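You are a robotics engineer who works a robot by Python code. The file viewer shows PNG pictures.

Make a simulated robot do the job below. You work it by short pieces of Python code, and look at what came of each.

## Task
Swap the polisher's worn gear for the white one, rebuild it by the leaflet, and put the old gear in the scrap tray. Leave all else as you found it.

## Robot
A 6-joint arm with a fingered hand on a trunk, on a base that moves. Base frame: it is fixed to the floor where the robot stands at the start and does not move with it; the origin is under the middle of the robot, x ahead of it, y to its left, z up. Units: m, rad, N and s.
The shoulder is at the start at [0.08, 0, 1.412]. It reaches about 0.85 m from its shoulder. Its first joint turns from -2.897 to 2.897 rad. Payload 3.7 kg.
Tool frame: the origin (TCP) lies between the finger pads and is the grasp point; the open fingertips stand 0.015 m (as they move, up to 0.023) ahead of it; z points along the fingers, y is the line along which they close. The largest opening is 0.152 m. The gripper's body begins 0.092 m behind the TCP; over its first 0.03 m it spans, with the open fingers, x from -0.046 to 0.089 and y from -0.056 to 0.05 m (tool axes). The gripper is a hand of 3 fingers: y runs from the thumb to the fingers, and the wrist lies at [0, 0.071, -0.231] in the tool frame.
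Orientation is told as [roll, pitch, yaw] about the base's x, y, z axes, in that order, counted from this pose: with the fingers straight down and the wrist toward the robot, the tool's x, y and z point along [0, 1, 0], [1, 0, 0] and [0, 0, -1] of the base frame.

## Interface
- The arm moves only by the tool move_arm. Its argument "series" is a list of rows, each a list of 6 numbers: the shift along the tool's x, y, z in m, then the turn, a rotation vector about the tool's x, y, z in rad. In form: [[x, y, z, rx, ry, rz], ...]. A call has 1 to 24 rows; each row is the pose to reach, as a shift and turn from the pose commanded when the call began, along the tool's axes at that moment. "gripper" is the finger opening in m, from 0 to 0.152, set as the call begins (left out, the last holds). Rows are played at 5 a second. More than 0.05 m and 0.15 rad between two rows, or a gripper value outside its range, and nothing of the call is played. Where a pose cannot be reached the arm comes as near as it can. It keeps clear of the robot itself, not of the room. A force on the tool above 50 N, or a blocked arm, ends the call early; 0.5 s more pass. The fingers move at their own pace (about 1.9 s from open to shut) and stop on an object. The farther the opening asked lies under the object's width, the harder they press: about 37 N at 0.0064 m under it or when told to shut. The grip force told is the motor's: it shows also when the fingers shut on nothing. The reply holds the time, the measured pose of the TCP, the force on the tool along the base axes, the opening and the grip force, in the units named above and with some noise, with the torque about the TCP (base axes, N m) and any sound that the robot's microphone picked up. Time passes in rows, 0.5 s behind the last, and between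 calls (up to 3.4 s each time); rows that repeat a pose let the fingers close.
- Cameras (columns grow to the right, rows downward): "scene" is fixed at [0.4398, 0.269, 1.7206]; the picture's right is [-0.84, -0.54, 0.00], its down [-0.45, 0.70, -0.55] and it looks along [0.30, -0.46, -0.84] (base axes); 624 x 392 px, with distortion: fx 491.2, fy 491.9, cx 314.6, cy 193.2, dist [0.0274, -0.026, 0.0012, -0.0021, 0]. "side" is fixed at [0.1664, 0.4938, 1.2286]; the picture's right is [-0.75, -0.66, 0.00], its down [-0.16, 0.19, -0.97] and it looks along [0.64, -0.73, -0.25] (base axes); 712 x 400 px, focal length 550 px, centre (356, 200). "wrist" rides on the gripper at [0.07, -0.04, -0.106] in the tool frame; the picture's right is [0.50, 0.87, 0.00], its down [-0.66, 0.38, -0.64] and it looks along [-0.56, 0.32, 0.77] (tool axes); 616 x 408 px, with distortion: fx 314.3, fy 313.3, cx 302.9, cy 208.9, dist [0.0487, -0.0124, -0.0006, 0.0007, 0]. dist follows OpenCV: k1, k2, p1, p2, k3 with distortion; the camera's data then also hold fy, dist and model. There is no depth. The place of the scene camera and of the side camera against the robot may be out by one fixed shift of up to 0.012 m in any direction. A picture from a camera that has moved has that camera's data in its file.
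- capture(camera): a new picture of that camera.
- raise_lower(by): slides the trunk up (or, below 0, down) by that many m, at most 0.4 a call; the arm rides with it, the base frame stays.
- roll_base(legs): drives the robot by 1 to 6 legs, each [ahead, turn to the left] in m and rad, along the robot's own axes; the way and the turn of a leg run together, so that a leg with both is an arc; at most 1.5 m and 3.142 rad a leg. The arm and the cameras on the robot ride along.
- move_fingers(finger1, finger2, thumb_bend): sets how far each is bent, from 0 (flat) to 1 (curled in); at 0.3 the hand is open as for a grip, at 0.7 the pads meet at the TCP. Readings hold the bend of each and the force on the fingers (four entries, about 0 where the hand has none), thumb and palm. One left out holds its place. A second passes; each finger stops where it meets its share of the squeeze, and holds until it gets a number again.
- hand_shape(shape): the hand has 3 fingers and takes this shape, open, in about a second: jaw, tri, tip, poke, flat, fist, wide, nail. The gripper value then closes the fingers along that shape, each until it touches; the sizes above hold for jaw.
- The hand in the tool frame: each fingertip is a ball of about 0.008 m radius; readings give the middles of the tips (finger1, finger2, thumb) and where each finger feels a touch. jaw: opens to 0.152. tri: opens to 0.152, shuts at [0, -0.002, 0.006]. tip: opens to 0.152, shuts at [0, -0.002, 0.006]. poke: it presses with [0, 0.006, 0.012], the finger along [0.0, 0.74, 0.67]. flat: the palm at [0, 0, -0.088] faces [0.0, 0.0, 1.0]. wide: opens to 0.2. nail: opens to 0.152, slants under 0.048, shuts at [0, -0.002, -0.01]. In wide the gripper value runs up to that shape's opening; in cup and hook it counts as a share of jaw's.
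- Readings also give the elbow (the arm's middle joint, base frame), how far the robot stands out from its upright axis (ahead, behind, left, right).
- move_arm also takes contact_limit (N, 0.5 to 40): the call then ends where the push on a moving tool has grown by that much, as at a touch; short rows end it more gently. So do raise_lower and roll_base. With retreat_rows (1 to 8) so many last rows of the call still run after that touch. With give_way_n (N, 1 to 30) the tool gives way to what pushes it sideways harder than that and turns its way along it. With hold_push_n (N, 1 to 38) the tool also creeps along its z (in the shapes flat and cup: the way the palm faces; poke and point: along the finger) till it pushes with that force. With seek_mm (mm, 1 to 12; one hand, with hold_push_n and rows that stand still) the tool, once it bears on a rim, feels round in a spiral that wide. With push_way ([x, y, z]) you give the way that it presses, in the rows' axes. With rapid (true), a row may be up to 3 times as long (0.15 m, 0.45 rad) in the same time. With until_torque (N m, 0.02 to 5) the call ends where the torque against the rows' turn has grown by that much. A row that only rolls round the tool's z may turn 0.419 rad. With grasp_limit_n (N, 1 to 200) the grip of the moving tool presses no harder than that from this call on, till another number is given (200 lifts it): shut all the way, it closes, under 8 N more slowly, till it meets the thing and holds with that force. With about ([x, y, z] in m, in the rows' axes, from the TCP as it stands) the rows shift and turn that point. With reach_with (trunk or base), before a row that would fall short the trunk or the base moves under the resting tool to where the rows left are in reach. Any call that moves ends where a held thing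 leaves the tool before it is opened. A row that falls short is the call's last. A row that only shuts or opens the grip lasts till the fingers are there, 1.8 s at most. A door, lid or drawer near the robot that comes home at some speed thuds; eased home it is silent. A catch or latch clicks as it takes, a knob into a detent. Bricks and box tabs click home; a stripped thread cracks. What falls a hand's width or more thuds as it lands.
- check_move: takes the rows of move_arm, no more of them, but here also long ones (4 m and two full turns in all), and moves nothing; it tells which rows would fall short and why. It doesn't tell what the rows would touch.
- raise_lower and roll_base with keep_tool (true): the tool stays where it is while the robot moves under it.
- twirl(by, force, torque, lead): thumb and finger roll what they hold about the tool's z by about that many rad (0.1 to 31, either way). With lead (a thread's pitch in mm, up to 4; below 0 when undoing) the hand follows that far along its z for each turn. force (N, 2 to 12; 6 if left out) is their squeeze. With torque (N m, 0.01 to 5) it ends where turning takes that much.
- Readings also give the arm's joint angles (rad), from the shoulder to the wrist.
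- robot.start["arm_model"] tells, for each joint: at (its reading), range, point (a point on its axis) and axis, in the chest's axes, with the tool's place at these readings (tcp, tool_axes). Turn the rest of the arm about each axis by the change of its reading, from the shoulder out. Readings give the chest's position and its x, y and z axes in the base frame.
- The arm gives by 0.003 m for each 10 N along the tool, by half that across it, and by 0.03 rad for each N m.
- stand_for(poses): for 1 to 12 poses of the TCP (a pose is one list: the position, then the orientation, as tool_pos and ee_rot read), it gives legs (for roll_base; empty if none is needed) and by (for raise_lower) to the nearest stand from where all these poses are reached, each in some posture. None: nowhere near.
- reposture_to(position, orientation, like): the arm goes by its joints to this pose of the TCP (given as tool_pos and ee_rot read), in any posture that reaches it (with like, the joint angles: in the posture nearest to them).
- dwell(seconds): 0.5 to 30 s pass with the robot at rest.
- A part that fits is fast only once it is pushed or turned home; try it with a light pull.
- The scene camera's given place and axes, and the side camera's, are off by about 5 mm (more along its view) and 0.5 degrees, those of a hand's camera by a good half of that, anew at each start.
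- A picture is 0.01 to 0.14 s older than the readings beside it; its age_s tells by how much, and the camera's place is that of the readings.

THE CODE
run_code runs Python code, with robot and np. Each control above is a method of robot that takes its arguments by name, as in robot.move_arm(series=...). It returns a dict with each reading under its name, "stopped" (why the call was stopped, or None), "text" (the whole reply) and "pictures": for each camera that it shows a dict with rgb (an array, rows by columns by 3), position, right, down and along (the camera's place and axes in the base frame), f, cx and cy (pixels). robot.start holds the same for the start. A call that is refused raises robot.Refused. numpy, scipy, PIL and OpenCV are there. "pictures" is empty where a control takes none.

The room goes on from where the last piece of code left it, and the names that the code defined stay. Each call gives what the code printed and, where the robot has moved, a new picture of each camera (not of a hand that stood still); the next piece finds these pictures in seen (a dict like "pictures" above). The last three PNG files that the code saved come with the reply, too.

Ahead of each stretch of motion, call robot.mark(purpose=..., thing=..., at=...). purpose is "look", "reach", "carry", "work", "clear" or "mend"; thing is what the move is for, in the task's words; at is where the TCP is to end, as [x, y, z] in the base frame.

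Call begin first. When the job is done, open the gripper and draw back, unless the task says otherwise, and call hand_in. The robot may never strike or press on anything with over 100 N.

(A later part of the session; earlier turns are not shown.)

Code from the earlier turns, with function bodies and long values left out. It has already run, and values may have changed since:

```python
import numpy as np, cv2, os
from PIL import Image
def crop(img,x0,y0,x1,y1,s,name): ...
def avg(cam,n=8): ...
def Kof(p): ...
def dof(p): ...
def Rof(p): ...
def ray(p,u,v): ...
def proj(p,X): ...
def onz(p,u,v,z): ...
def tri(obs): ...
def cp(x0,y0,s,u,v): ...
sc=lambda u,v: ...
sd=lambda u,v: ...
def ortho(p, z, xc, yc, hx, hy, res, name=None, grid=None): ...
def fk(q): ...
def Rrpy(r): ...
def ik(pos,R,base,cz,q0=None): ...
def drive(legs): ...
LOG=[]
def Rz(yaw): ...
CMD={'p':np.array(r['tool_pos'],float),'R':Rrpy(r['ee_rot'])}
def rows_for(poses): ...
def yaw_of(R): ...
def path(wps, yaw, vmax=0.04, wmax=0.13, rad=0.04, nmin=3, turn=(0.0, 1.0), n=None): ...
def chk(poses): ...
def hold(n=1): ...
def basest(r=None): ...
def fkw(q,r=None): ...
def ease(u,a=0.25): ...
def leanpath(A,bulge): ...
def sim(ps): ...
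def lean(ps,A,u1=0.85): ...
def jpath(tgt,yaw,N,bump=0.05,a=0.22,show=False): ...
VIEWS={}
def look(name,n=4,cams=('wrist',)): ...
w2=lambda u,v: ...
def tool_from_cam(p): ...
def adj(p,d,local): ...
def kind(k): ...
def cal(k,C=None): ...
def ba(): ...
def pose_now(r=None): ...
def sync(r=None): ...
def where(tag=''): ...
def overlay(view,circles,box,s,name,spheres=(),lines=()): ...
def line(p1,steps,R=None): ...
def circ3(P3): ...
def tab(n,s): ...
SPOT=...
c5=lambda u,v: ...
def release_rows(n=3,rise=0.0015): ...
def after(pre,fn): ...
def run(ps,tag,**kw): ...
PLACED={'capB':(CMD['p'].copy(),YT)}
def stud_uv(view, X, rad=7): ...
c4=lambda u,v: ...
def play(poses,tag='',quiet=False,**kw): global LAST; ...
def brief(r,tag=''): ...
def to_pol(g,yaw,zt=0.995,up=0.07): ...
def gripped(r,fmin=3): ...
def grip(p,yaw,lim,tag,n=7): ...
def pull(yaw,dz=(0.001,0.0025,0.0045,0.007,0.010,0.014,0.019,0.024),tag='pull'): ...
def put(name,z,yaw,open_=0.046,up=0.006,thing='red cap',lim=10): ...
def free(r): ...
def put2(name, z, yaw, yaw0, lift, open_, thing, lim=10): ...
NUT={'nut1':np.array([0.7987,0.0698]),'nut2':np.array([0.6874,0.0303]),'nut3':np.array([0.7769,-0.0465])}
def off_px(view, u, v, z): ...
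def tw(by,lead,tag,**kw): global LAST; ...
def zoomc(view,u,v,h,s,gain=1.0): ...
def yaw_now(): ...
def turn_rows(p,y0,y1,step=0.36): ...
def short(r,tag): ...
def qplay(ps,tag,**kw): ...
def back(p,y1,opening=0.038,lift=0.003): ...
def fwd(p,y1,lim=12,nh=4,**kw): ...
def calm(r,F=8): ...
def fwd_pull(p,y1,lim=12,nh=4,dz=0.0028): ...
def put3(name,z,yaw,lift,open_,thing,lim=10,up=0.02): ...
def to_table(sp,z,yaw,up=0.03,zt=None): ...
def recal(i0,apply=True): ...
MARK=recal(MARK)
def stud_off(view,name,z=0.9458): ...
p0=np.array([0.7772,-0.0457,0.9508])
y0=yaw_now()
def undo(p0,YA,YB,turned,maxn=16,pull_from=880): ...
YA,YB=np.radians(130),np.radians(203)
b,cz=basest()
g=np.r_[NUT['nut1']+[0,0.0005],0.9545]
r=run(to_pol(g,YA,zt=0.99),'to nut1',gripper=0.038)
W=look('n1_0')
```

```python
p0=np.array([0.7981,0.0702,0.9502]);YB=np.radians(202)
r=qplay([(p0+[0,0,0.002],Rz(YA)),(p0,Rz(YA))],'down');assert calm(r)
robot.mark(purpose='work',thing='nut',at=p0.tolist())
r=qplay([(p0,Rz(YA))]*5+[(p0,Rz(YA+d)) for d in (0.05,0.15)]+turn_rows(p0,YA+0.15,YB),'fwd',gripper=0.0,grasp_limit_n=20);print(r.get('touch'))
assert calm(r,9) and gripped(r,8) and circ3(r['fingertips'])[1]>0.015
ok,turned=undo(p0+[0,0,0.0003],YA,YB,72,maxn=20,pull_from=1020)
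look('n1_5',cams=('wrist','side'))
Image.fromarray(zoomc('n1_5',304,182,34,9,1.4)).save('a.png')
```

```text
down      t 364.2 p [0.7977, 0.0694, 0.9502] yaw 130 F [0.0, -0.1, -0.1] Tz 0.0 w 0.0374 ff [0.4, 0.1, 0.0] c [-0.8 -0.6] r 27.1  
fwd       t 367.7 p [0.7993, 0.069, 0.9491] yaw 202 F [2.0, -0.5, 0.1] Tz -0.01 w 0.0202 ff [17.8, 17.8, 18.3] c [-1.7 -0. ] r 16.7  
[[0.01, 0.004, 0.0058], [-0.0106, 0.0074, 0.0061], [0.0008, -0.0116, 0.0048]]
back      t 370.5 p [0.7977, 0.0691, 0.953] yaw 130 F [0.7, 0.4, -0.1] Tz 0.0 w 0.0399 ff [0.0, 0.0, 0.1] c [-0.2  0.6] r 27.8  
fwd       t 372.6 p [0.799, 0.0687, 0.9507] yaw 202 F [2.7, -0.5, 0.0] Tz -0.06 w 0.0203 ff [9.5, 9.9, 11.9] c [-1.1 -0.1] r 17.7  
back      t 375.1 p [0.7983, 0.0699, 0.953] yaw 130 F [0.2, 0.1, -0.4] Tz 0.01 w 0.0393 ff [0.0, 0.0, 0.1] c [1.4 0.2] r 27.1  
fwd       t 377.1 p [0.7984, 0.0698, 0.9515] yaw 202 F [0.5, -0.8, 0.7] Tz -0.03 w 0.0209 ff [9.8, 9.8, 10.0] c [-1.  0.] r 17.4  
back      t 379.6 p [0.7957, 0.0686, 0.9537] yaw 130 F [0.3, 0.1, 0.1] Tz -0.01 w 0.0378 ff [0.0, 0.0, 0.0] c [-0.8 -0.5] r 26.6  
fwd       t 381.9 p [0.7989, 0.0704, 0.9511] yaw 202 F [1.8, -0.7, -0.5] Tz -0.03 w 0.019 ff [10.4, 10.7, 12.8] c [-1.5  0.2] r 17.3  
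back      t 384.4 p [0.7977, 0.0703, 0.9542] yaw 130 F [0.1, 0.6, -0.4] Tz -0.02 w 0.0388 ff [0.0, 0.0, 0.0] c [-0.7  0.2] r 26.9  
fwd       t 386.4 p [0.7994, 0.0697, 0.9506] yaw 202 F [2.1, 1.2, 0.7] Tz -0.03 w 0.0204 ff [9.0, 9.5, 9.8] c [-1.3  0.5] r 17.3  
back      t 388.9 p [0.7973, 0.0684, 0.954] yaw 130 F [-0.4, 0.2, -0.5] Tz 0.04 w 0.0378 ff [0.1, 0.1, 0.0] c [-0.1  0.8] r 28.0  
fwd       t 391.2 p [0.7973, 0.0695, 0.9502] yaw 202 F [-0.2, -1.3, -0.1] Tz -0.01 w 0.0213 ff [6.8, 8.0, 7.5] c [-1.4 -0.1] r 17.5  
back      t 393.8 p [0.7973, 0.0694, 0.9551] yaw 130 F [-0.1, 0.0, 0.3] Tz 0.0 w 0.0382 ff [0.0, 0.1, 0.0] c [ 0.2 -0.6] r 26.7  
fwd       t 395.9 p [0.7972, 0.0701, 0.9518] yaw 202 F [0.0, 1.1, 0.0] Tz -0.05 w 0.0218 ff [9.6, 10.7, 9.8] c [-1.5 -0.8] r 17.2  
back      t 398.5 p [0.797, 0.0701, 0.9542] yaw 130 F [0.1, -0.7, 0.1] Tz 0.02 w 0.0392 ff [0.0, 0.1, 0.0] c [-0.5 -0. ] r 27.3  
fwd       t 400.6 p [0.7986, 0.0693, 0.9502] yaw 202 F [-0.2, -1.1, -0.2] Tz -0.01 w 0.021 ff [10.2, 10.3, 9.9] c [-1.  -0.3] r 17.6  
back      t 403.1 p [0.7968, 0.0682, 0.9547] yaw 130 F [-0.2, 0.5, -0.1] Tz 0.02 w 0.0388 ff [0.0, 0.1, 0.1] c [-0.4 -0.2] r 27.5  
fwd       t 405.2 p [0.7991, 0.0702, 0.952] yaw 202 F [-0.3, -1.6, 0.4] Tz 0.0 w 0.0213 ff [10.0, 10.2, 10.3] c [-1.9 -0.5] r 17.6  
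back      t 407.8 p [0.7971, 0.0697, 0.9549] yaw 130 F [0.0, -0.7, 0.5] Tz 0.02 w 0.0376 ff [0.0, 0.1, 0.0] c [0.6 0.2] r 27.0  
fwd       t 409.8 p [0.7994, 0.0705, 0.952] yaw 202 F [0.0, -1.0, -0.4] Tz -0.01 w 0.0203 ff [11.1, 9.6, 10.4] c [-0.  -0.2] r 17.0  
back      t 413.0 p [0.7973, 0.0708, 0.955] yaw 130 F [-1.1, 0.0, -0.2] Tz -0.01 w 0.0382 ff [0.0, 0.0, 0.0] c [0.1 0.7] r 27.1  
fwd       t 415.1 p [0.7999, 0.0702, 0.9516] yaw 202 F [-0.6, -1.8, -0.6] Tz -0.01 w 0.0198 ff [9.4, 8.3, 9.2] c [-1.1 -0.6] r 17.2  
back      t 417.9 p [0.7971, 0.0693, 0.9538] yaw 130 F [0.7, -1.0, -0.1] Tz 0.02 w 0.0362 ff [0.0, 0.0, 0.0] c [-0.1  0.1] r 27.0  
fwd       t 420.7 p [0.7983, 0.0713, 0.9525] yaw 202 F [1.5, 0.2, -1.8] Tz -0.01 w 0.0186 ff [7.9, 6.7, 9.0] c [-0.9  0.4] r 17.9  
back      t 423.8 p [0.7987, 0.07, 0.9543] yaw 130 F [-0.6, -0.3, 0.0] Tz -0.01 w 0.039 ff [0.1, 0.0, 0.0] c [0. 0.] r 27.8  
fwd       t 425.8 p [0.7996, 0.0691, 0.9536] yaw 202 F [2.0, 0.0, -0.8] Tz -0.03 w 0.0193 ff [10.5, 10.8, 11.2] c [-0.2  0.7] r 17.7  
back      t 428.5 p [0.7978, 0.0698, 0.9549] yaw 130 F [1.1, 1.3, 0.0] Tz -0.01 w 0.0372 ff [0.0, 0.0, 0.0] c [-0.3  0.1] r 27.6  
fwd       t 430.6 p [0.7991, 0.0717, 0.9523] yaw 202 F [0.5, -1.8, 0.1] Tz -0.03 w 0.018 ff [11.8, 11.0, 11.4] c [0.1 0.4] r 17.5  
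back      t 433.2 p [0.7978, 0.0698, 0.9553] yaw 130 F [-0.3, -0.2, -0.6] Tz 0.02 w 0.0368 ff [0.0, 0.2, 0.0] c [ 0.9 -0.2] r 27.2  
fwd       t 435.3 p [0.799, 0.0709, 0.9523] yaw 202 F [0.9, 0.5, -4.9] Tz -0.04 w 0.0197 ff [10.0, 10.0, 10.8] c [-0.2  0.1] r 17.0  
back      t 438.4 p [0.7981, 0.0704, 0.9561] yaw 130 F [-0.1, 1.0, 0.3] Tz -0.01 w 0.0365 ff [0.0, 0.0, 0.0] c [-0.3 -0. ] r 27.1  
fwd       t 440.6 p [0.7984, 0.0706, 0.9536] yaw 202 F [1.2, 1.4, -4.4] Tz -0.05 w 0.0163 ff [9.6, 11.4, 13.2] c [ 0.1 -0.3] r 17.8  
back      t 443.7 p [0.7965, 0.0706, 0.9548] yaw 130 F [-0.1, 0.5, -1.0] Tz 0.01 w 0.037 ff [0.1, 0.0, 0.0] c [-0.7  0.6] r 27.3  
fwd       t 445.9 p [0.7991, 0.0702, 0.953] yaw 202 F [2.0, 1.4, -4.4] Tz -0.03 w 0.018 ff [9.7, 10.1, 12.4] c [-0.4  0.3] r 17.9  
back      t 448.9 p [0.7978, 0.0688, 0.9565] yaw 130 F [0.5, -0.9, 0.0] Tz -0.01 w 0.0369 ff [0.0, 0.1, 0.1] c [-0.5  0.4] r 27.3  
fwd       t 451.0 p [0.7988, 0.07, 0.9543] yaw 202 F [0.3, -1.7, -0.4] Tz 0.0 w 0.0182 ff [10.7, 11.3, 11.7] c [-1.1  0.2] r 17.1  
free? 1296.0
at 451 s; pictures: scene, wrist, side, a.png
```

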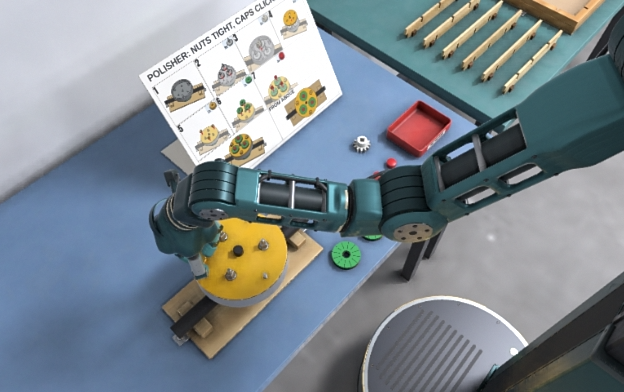

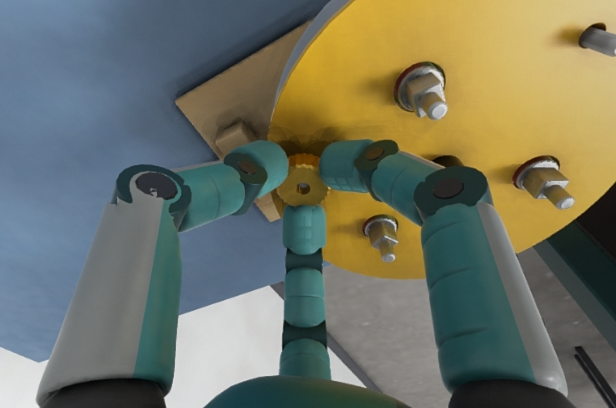

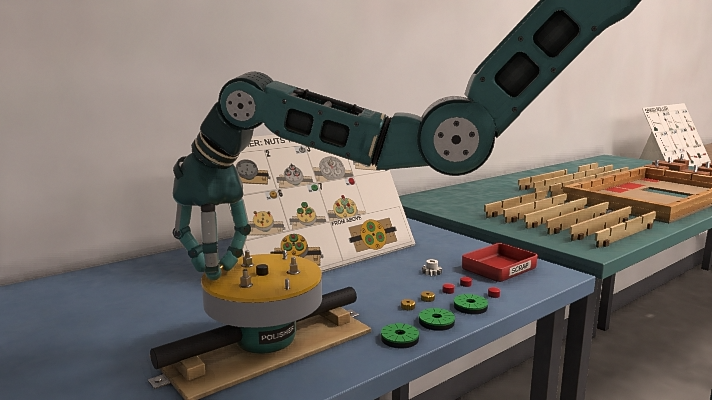

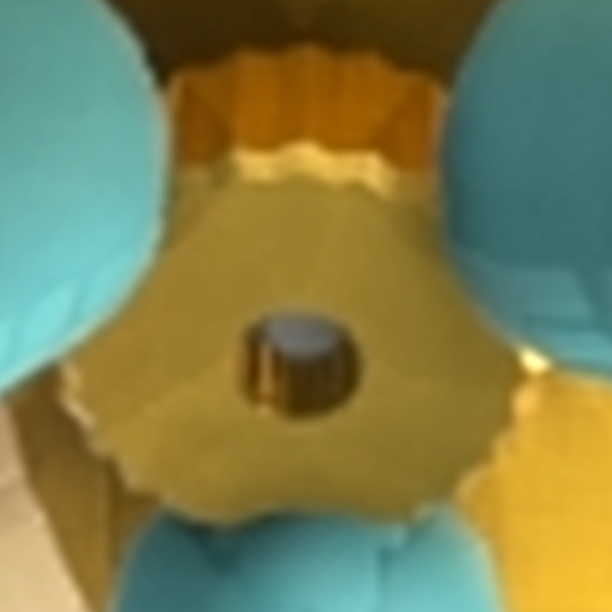

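```python
r=put3('nut1',0.8362,np.radians(130),(0.002,0.006,0.012),0.043,'nut',12,up=0.026);assert free(r)
Image.fromarray(VIEWS['put_nut1']['rgb']).resize((924,612),Image.LANCZOS).save('a.png')
look('e4',cams=('scene','side'),n=8);crop(VIEWS['e4_side']['rgb'],195,235,330,320,8,'c.png')
ortho(cal('e4_scene'),0.9337,0.7545,0.018,0.1,0.1,0.00022,'b.png',0.025)
```

```text
n 23 err 0.0 q6min -1.56 q7 -2.94 -2.37 elbow 1.29 step 0.04 0.113
carry nut1 t 456.1 pos [0.7118, -0.3361, 0.8357] rot [-0.003, -0.005, 2.272] F [0.6, 0.5, 1.8] T [0.02, 0.03, 0.01] w 0.0187 g 11.2 ff [10.4, 12.6, 0.1, 0.1, 12.6, 0.0] stop None
   >> touch: [[0.0098, 0.005, 0.0057], [-0.0113, 0.0052, 0.0067], [-0.0008, -0.0125, 0.0061]]
    read-cmd mm [-0.2 -1.1 -0.5] mrad [6. 1. 3.] tips [[0.0138, 0.0084, 0.0067], [-0.0163, 0.0081, 0.0062], [-0.0002, -0.0169, 0.0061]]
release t 458.1 pos [0.7128, -0.3348, 0.8375] rot [-0.003, -0.003, 2.272] F [0.0, -0.2, -0.1] T [-0.02, 0.01, -0.01] w 0.0429 g 0.1 ff [0.0, 0.1, 0.0, 0.1, 0.0, 0.0] stop None
    read-cmd mm [ 0.8  0.2 -0.7] mrad [ 4. -0.  3.] tips [[0.0253, 0.0159, 0.0061], [-0.0266, 0.0151, 0.0064], [-0.0007, -0.0308, 0.006]]
at 458 s; pictures: scene, wrist, side, a.png, c.png, b.png
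```

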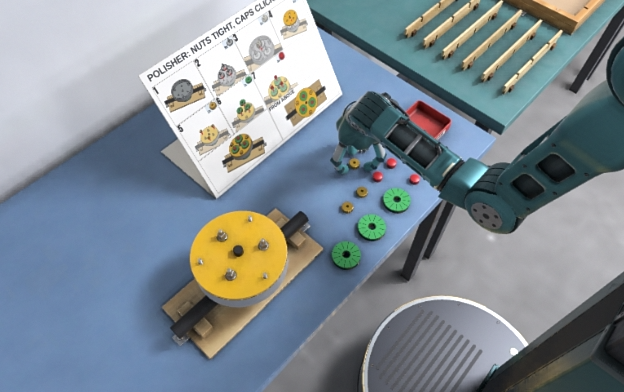

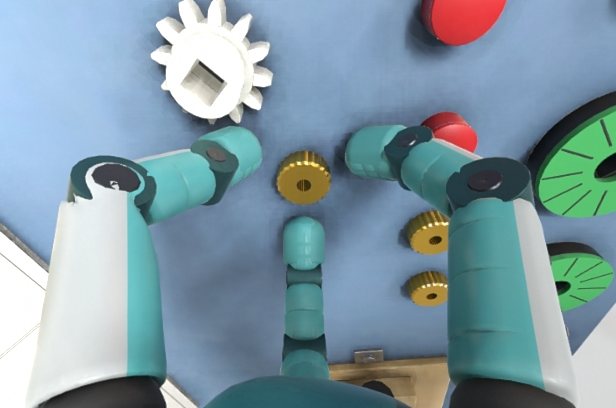

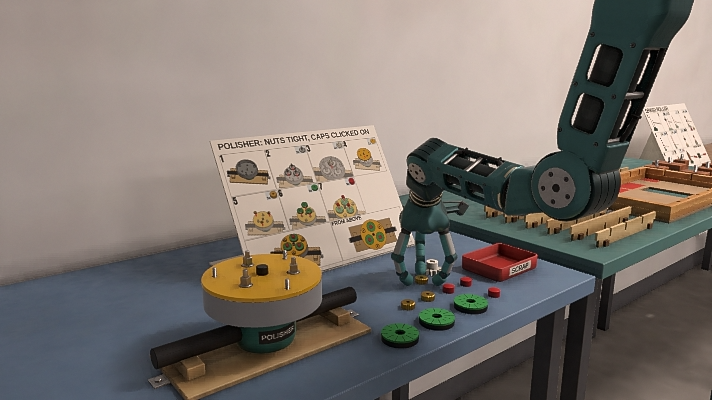

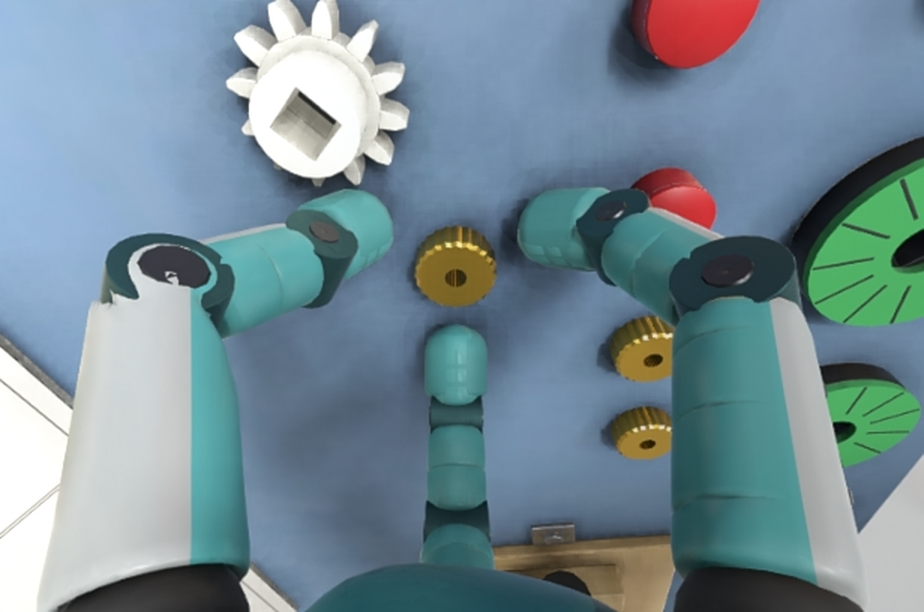

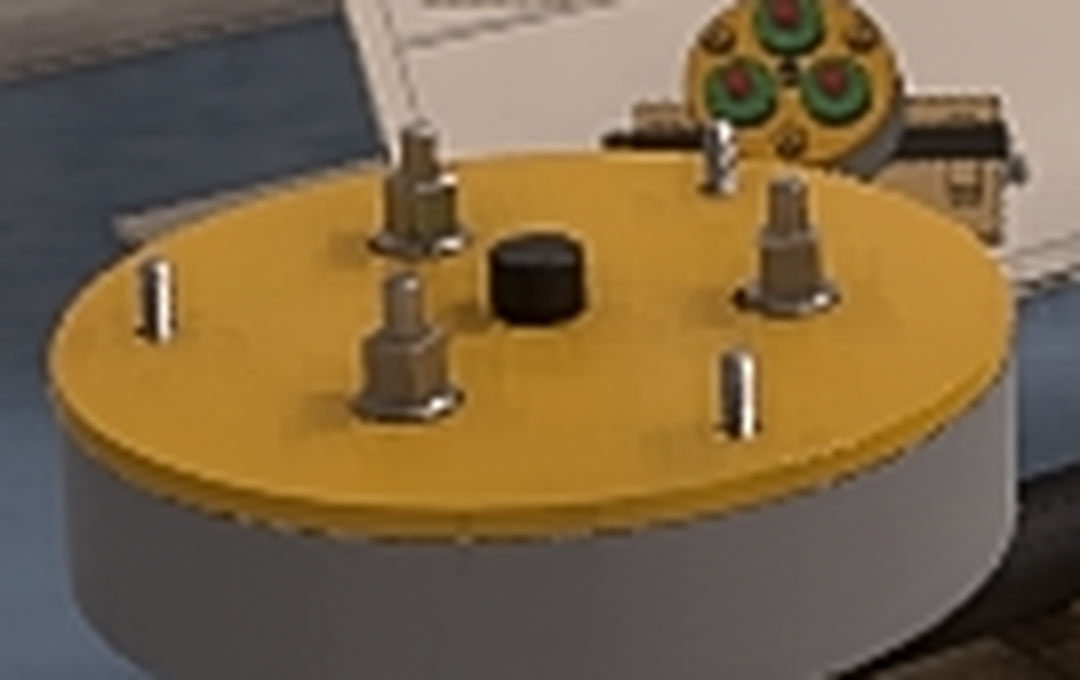

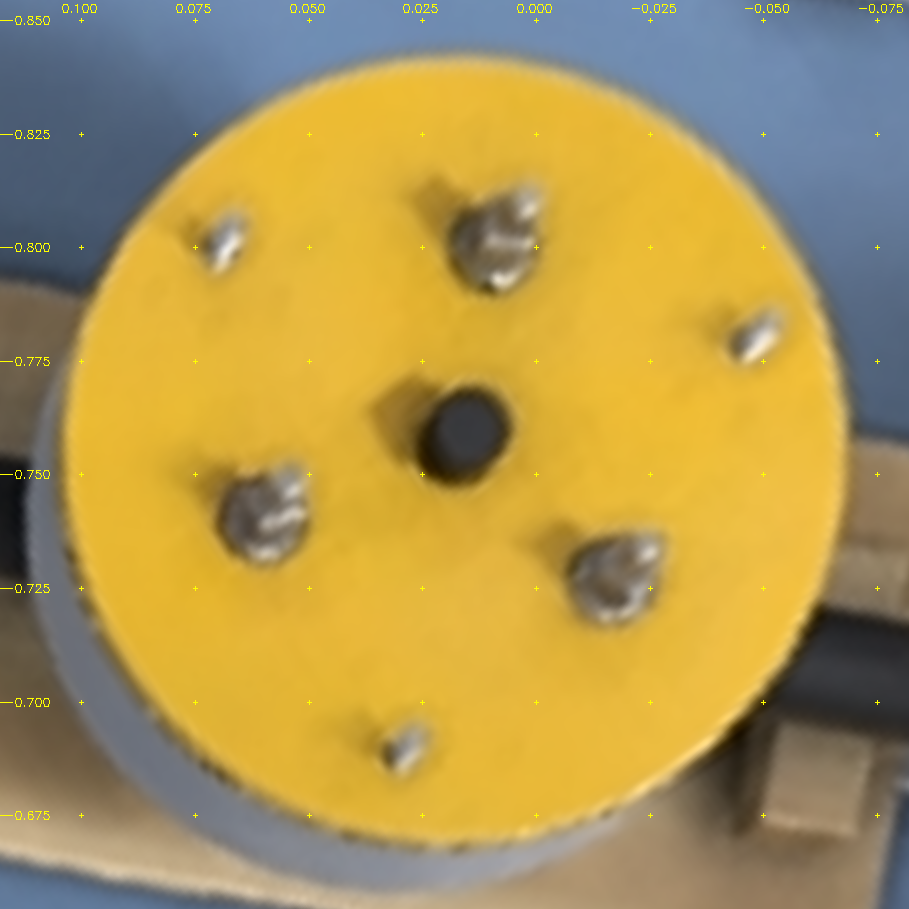

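```python
MARK=recal(MARK)
YL=np.radians(130);KN=np.array([0.7544,0.0184])
g=np.r_[KN,0.9545]
robot.mark(purpose='reach',thing='lid',at=[g[0],g[1],0.951])
r=run(to_pol(g,YL,zt=0.99),'to knob',gripper=0.032)
W=look('k0',cams=('wrist','scene'));crop(W['rgb'],200,90,420,310,4,'b.png')
im=ortho(cal('e3_scene'),0.82,0.75,-0.25,0.2,0.25,0.0005,None,0.05)
cv2.circle(im,(int((0.0-SPOT['lid'][1])/0.0005),int((0.95-SPOT['lid'][0])/0.0005)),int(0.086/0.0005),(255,255,0),1)
im2=ortho(cal('e4_scene'),0.82,0.75,-0.25,0.2,0.25,0.0005,None,0.05)
cv2.circle(im2,(int((0.0-SPOT['lid'][1])/0.0005),int((0.95-SPOT['lid'][0])/0.0005)),int(0.086/0.0005),(255,255,0),1)
Image.fromarray(im2).save('a.png')
```

```text
52 rot mrad [-0.1 -0.4 -0. ] sd [2.7 2.7 3. ] shift here mm [-0.1 -0.4 -0.6] sd [0.9 0.8 0.8]
n 17 err 0.0 q6min -1.87 q7 -2.45 -1.78 elbow 1.29 step 0.039 0.0
to knob t 461.9 pos [0.7562, 0.0184, 0.956] rot [-0.001, -0.005, 2.272] F [-0.3, 0.8, 0.2] T [0.01, 0.01, 0.0] w 0.0325 g 0.1 ff [0.0, 0.1, 0.0, 0.1, 0.1, 0.0] stop None
    read-cmd mm [1.8 0.  1.5] mrad [4. 2. 3.] tips [[0.0214, 0.0117, 0.0058], [-0.0213, 0.0117, 0.0066], [0.0005, -0.0255, 0.0059]]
at 462 s; pictures: scene, wrist, side, b.png, a.png
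```

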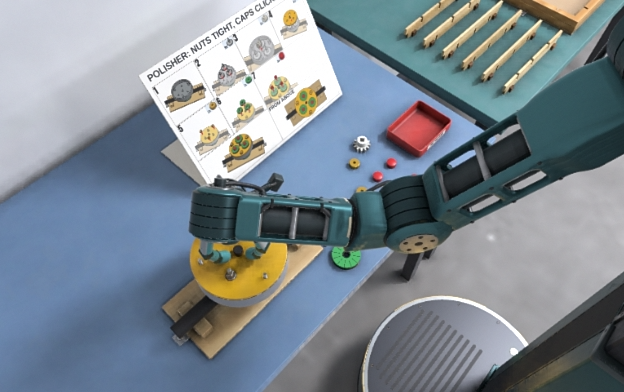

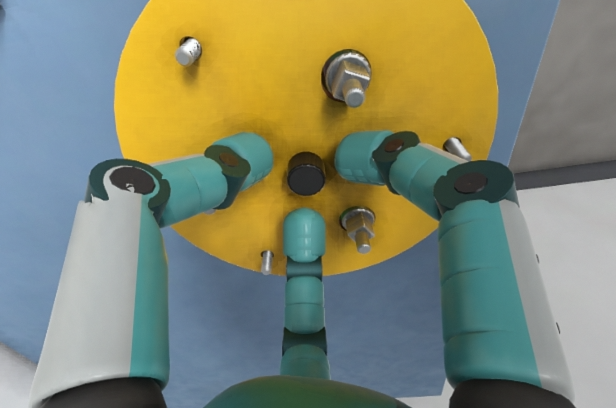

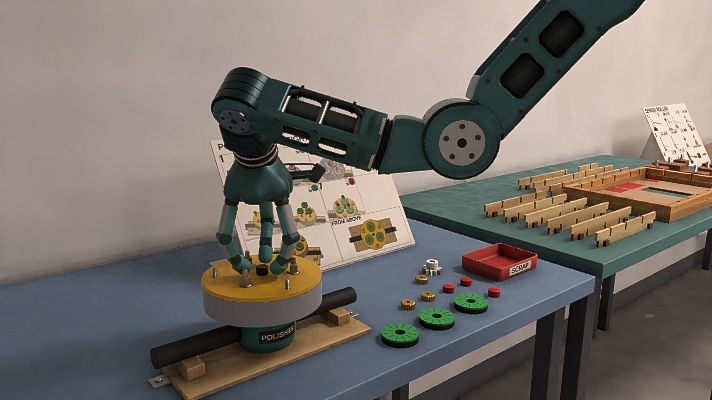

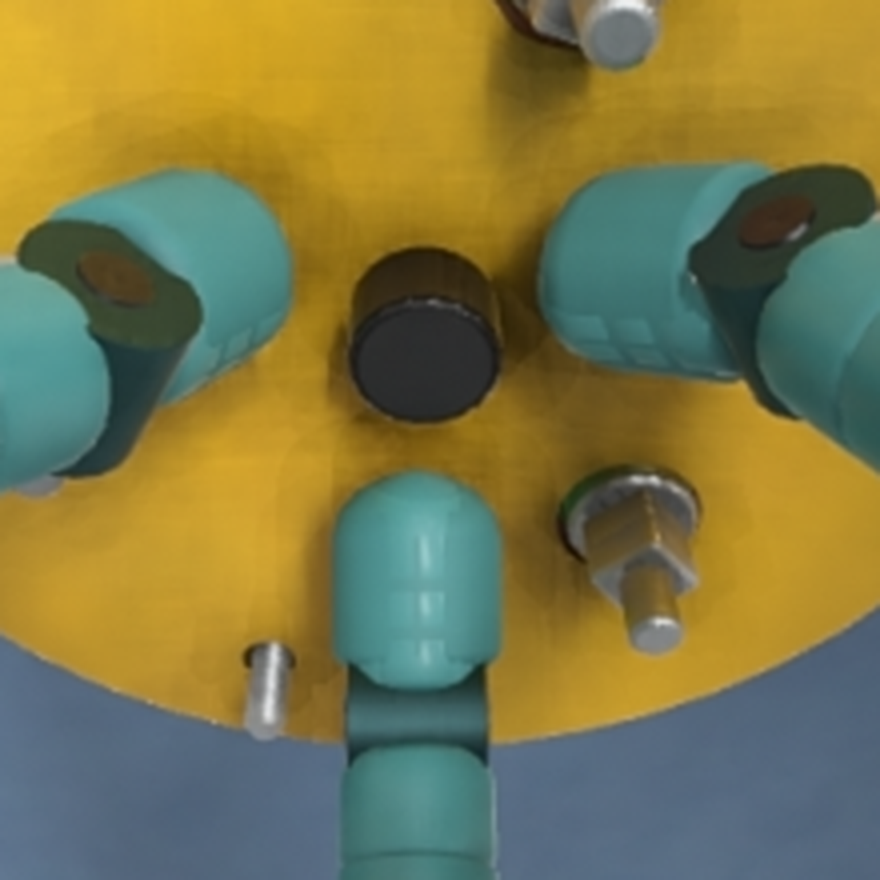

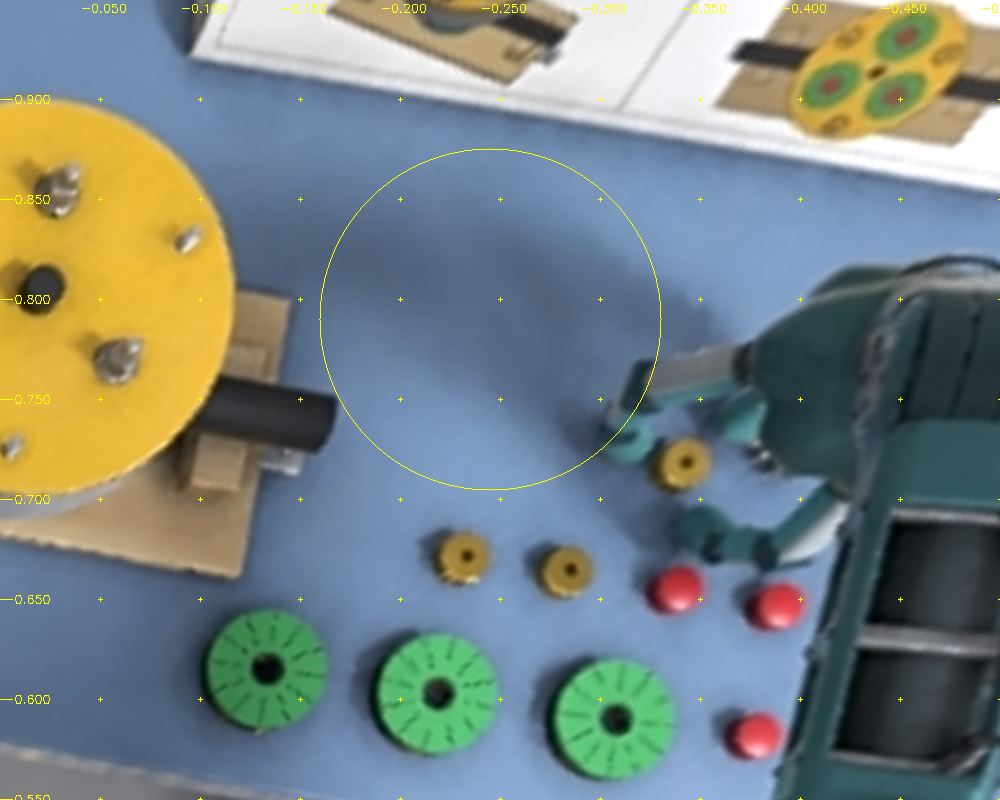

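```python
p0=np.array([0.7536,0.0183,0.9504])
r=qplay([(p0+[0,0,0.002],Rz(YL)),(p0,Rz(YL))],'down');assert calm(r)
r=grip(p0,YL,22,'grip knob',n=6);assert gripped(r,8)
look('k1',cams=('wrist',),n=6);LIDGRIP=(CMD['p'].copy(),LOG[-1][4])
robot.mark(purpose='carry',thing='lid',at=(p0+[0,0,0.045]).tolist())
r=play([(p0+[0,0,d],Rz(YL)) for d in (0.001,0.003,0.006,0.010,0.015,0.021,0.028,0.036,0.042,0.045)],'lift lid',contact_limit=12)
look('k2',cams=('wrist','side'),n=6)
Image.fromarray(np.hstack([VIEWS['k1']['rgb'],VIEWS['k2']['rgb']])).save('a.png');crop(VIEWS['k2_side']['rgb'],190,205,335,320,8,'c.png')
```

```text
down      t 462.6 p [0.7533, 0.0184, 0.9522] yaw 130 F [-0.8, 0.2, -0.5] Tz -0.03 w 0.0325 ff [0.0, 0.0, 0.0] c [ 0.1 -0.8] r 24.7  
grip knob t 464.6 pos [0.7537, 0.0183, 0.952] rot [-0.003, -0.003, 2.272] F [0.9, 0.4, 0.2] T [-0.01, -0.02, -0.05] w 0.0115 g 15.7 ff [12.9, 14.8, 0.0, 0.1, 15.7, 0.1] stop None
   >> mean force: [0.14, -0.03, 0.27]
   >> touch: [[0.0077, 0.0044, 0.0055], [-0.0079, 0.0044, 0.0056], [0.0002, -0.01, 0.0057]]
    read-cmd mm [0.1 0.  1.6] mrad [ 4. -0.  3.] tips [[0.0114, 0.0075, 0.0066], [-0.0121, 0.0074, 0.0059], [0.0001, -0.0141, 0.0055]]
lift lid t 467.8 pos [0.754, 0.0194, 0.9963] rot [-0.003, -0.005, 2.272] F [0.4, -0.7, -3.1] T [-0.01, -0.01, 0.02] w 0.012 g 21.8 ff [18.3, 19.8, 0.0, 0.1, 21.2, 0.0] stop None
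   >> touch: [[0.0079, 0.0035, 0.0058], [-0.0077, 0.0046, 0.0058], [-0.0004, -0.0082, 0.0057]]
    read-cmd mm [0.4 1.1 0.9] mrad [6. 1. 3.] tips [[0.0121, 0.0064, 0.005], [-0.0121, 0.0074, 0.0059], [0.0001, -0.0141, 0.0055]]
at 468 s; pictures: scene, wrist, side, a.png, c.png
```

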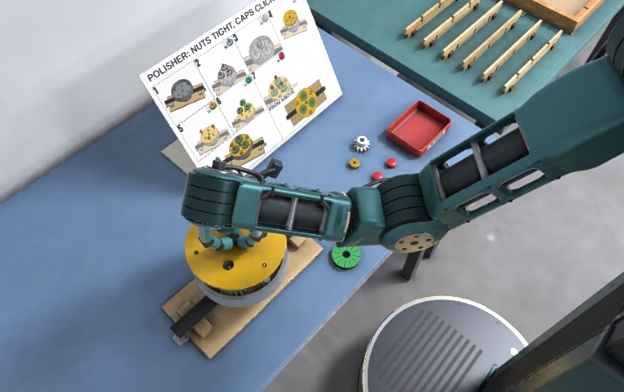

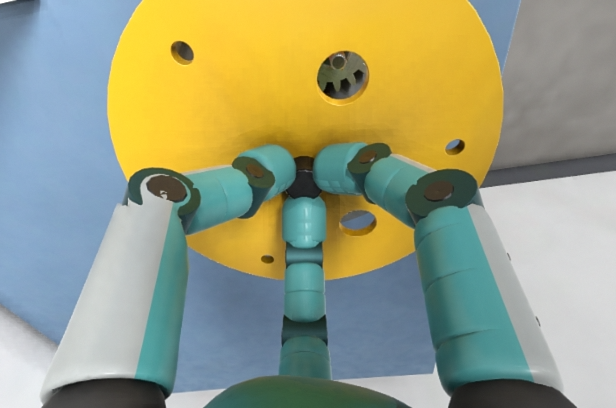

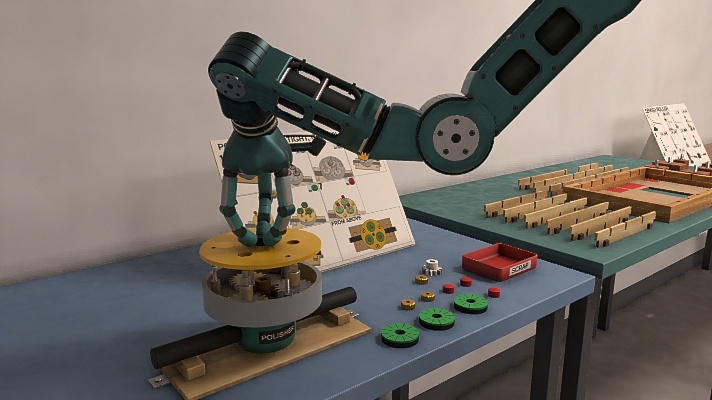

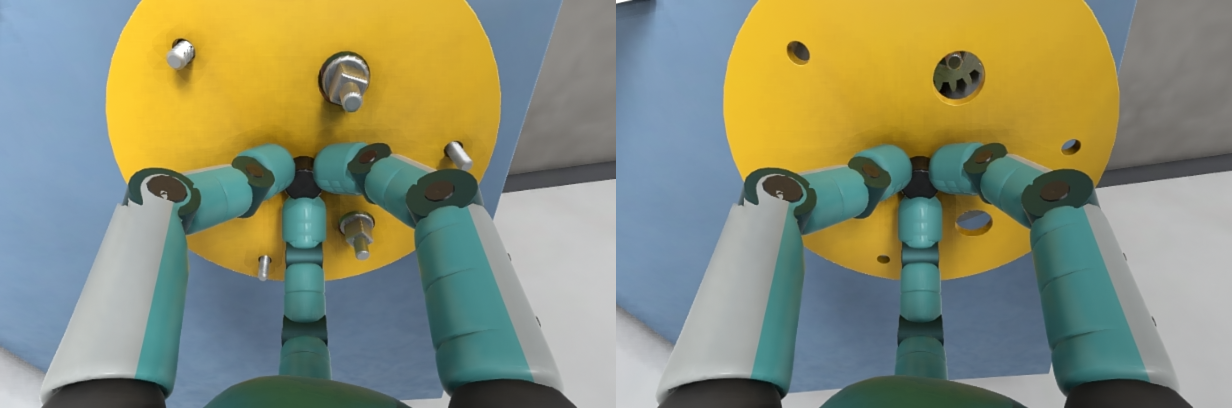

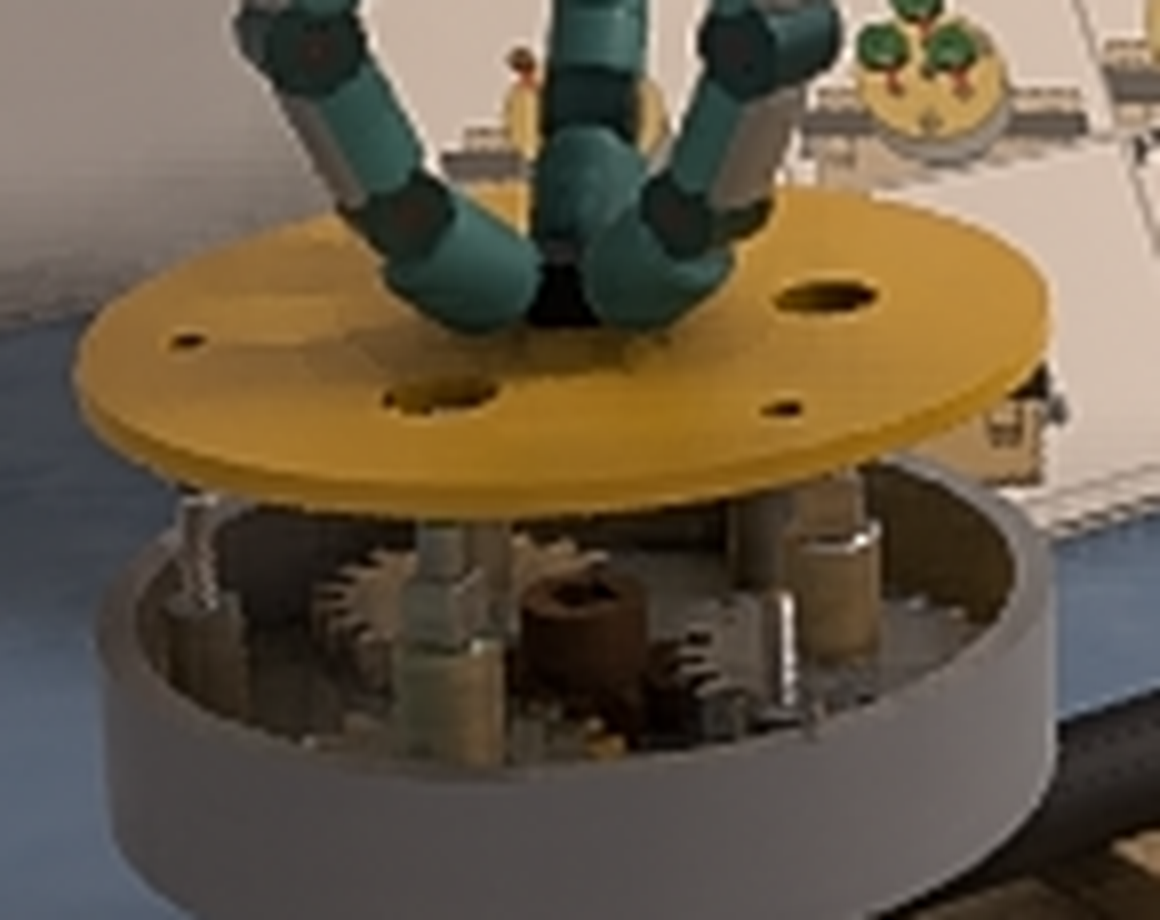

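```python
sp=SPOT['lid'];zl=0.8432
robot.mark(purpose='carry',thing='lid',at=[sp[0],sp[1],zl])
ps=path([[sp[0]-0.003,sp[1],0.997],[sp[0],sp[1],zl+0.006]],YL,rad=0.05,vmax=0.034)
ps+= [(np.r_[sp,zl+d],Rz(YL)) for d in (0.003,0.001,0)]
r=run(ps,'carry lid');assert not r['stopped'] and gripped(r)
look('k3',n=6);Image.fromarray(np.hstack([VIEWS['k2']['rgb'],VIEWS['k3']['rgb']])).save('a.png')
look('e5',cams=('scene','side'),n=8);crop(VIEWS['e5_side']['rgb'],195,235,330,320,8,'c.png')
ortho(cal('e5_scene'),0.91,0.7545,0.018,0.1,0.1,0.00022,'b.png',0.025)
```

```text
n 20 err 0.0 q6min -1.87 q7 -2.34 -1.89 elbow 1.26 step 0.032 0.0
carry lid t 472.2 pos [0.7907, -0.2454, 0.843] rot [0.0, 0.001, 2.27] F [0.0, -1.7, -4.3] T [0.01, -0.02, -0.02] w 0.012 g 22.3 ff [18.5, 20.1, 0.1, 0.0, 21.4, 0.0] stop None
   >> touch: [[0.0065, 0.0034, 0.0062], [-0.0082, 0.005, 0.0063], [-0.0004, -0.0089, 0.0056]]
    read-cmd mm [ 0.7 -0.4 -0.2] mrad [-1. -1.  1.] tips [[0.0121, 0.0064, 0.005], [-0.0121, 0.0074, 0.0059], [0.0001, -0.0141, 0.0055]]
at 472 s; pictures: scene, wrist, side, a.png, c.png, b.png
```

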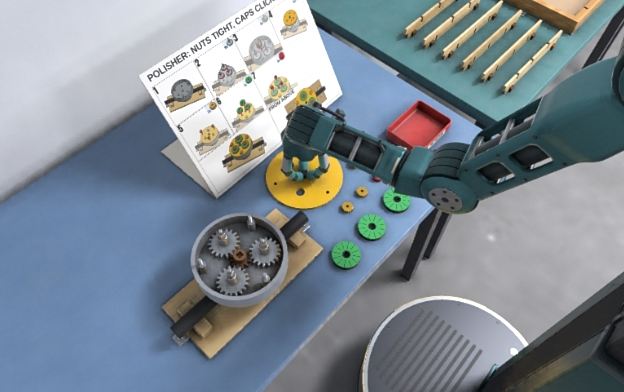

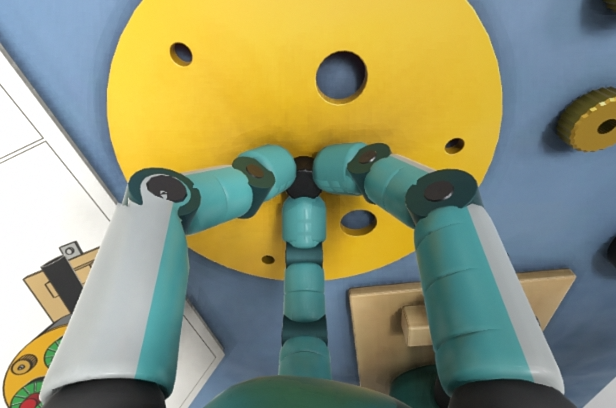

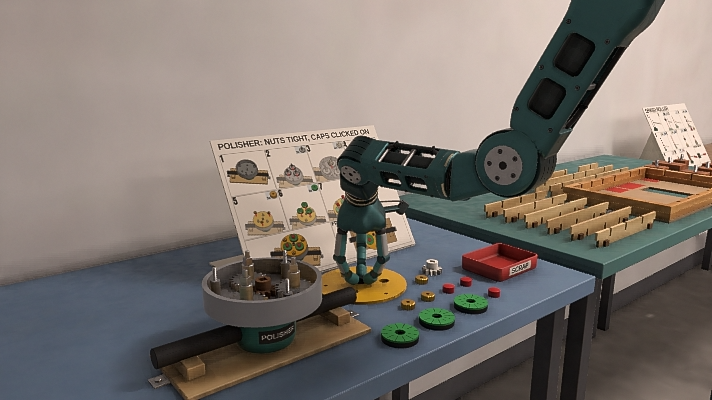

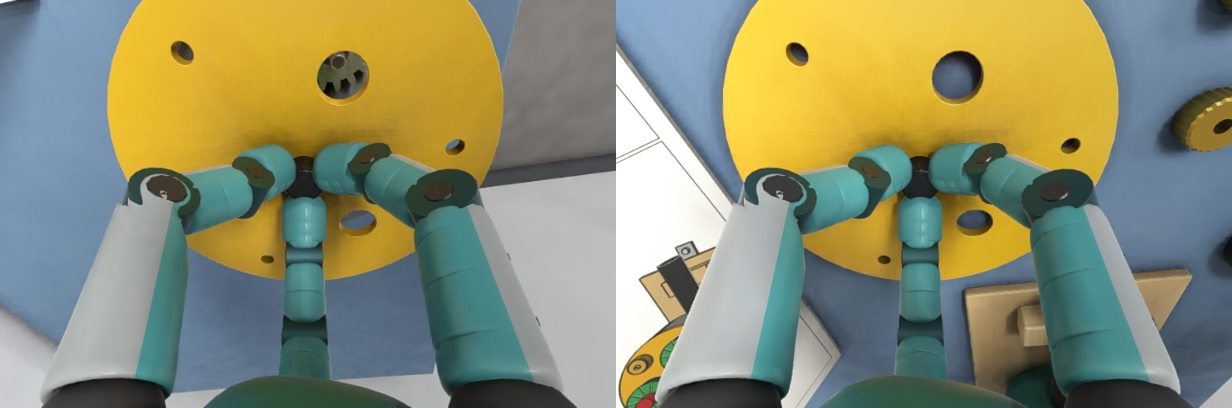

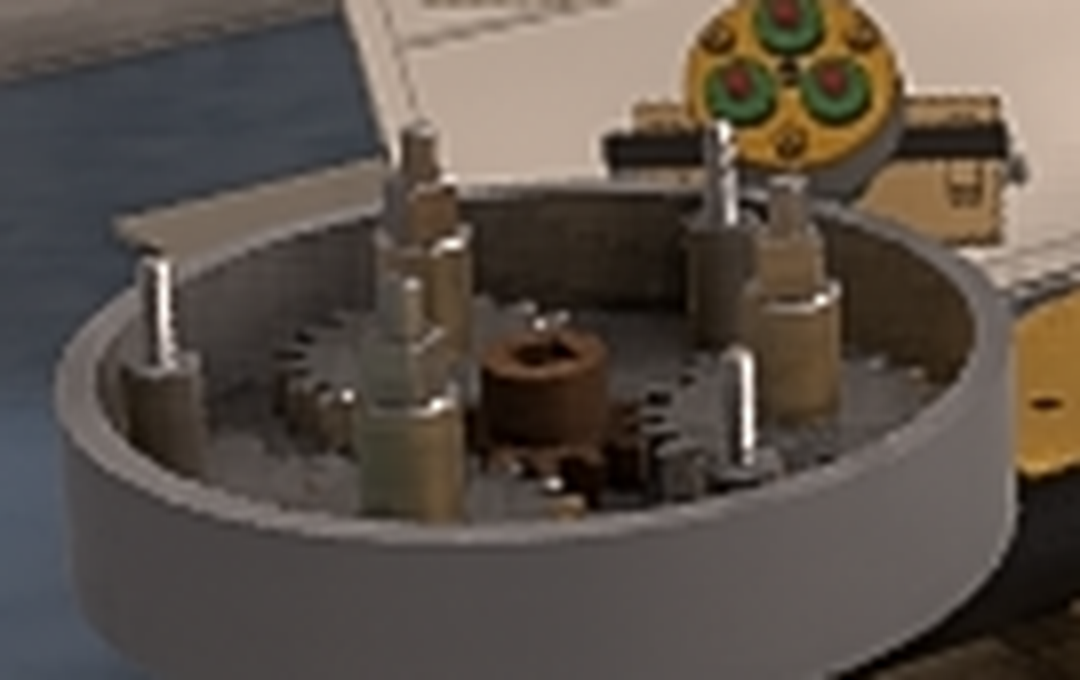

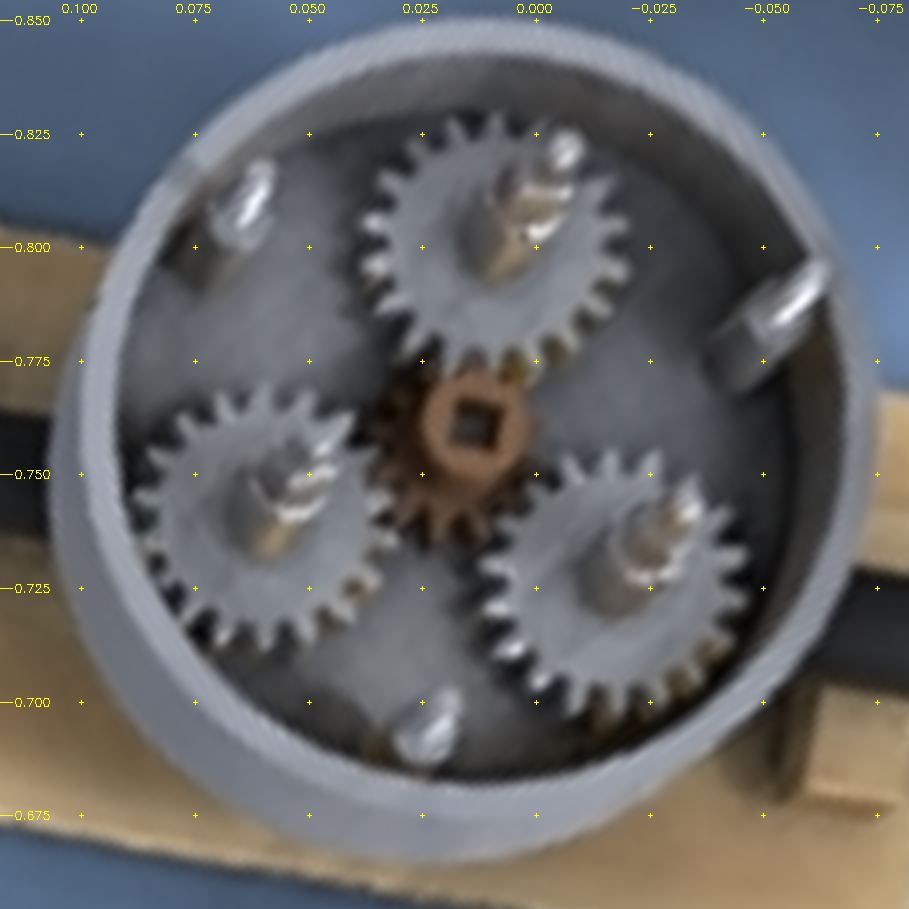

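```python
r=qplay([(np.r_[sp,zl-d],Rz(YL)) for d in (0.001,0.002)],'seat lid',grasp_limit_n=12)
robot.mark(purpose='clear',thing='lid',at=[sp[0],sp[1],zl])
r=play(release_rows(3,0.001),'release',gripper=0.036);assert free(r)
look('put_lid',n=6);PLACED['lid']=(CMD['p'].copy(),YL,'put_lid')
X,e=tri([(cal('e5_side'),*cp(195,235,8,545,352)),(cal('e5_scene'),*proj(cal('e5_scene'),[0.8545-425*0.00022,0.118-477*0.00022,0.91])[0])]);print('hub top',X,e)
YG=np.radians(125)
g=np.r_[KN,0.966]
robot.mark(purpose='reach',thing='worn gear',at=[g[0],g[1],0.93])
p=CMD['p']
ps=path([p+[0,0,0.08],[0.768,-0.12,0.985],[g[0],g[1],0.985],g],YG,rad=0.06)
r=run(ps,'above gear',gripper=0.036)
W=look('g0',n=6);crop(W['rgb'],170,20,440,260,4,'b.png');Image.fromarray(VIEWS['put_lid']['rgb']).save('a.png')
```

```text
seat lid  t 473.1 p [0.7897, -0.2461, 0.8431] yaw 130 F [-0.3, 1.0, -1.0] Tz 0.0 w 0.0123 ff [12.4, 13.7, 13.6] c [-0.2 -0. ] r 14.1  
release t 475.2 pos [0.7894, -0.2452, 0.8421] rot [0.0, 0.001, 2.27] F [0.2, -0.3, -0.2] T [0.01, 0.0, -0.02] w 0.0362 g 0.1 ff [0.1, 0.0, 0.0, 0.0, 0.0, 0.1] stop None
    read-cmd mm [-0.6 -0.2 -0.1] mrad [-1. -1.  1.] tips [[0.0217, 0.0131, 0.006], [-0.0229, 0.0129, 0.0051], [0.0001, -0.0262, 0.0066]]
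hub top [0.755  0.0178 0.9249] [3.82194699992746e-05, 3.821946999916502e-05]
n 13 err 0.0 q6min -1.88 q7 -2.21 -1.74 elbow 1.27 step 0.039 0.009
above gear t 478.3 pos [0.753, 0.0184, 0.9658] rot [0.002, -0.001, 2.183] F [1.2, -0.3, -0.7] T [0.0, 0.0, 0.0] w 0.0362 g 0.0 ff [0.0, 0.1, 0.1, 0.0, 0.1, 0.0] stop None
    read-cmd mm [-1.4  0.  -0.2] mrad [-0.  2.  1.] tips [[0.0217, 0.0131, 0.006], [-0.0229, 0.0129, 0.0051], [0.0001, -0.0262, 0.0066]]
at 478 s; pictures: scene, wrist, side, b.png, a.png
```

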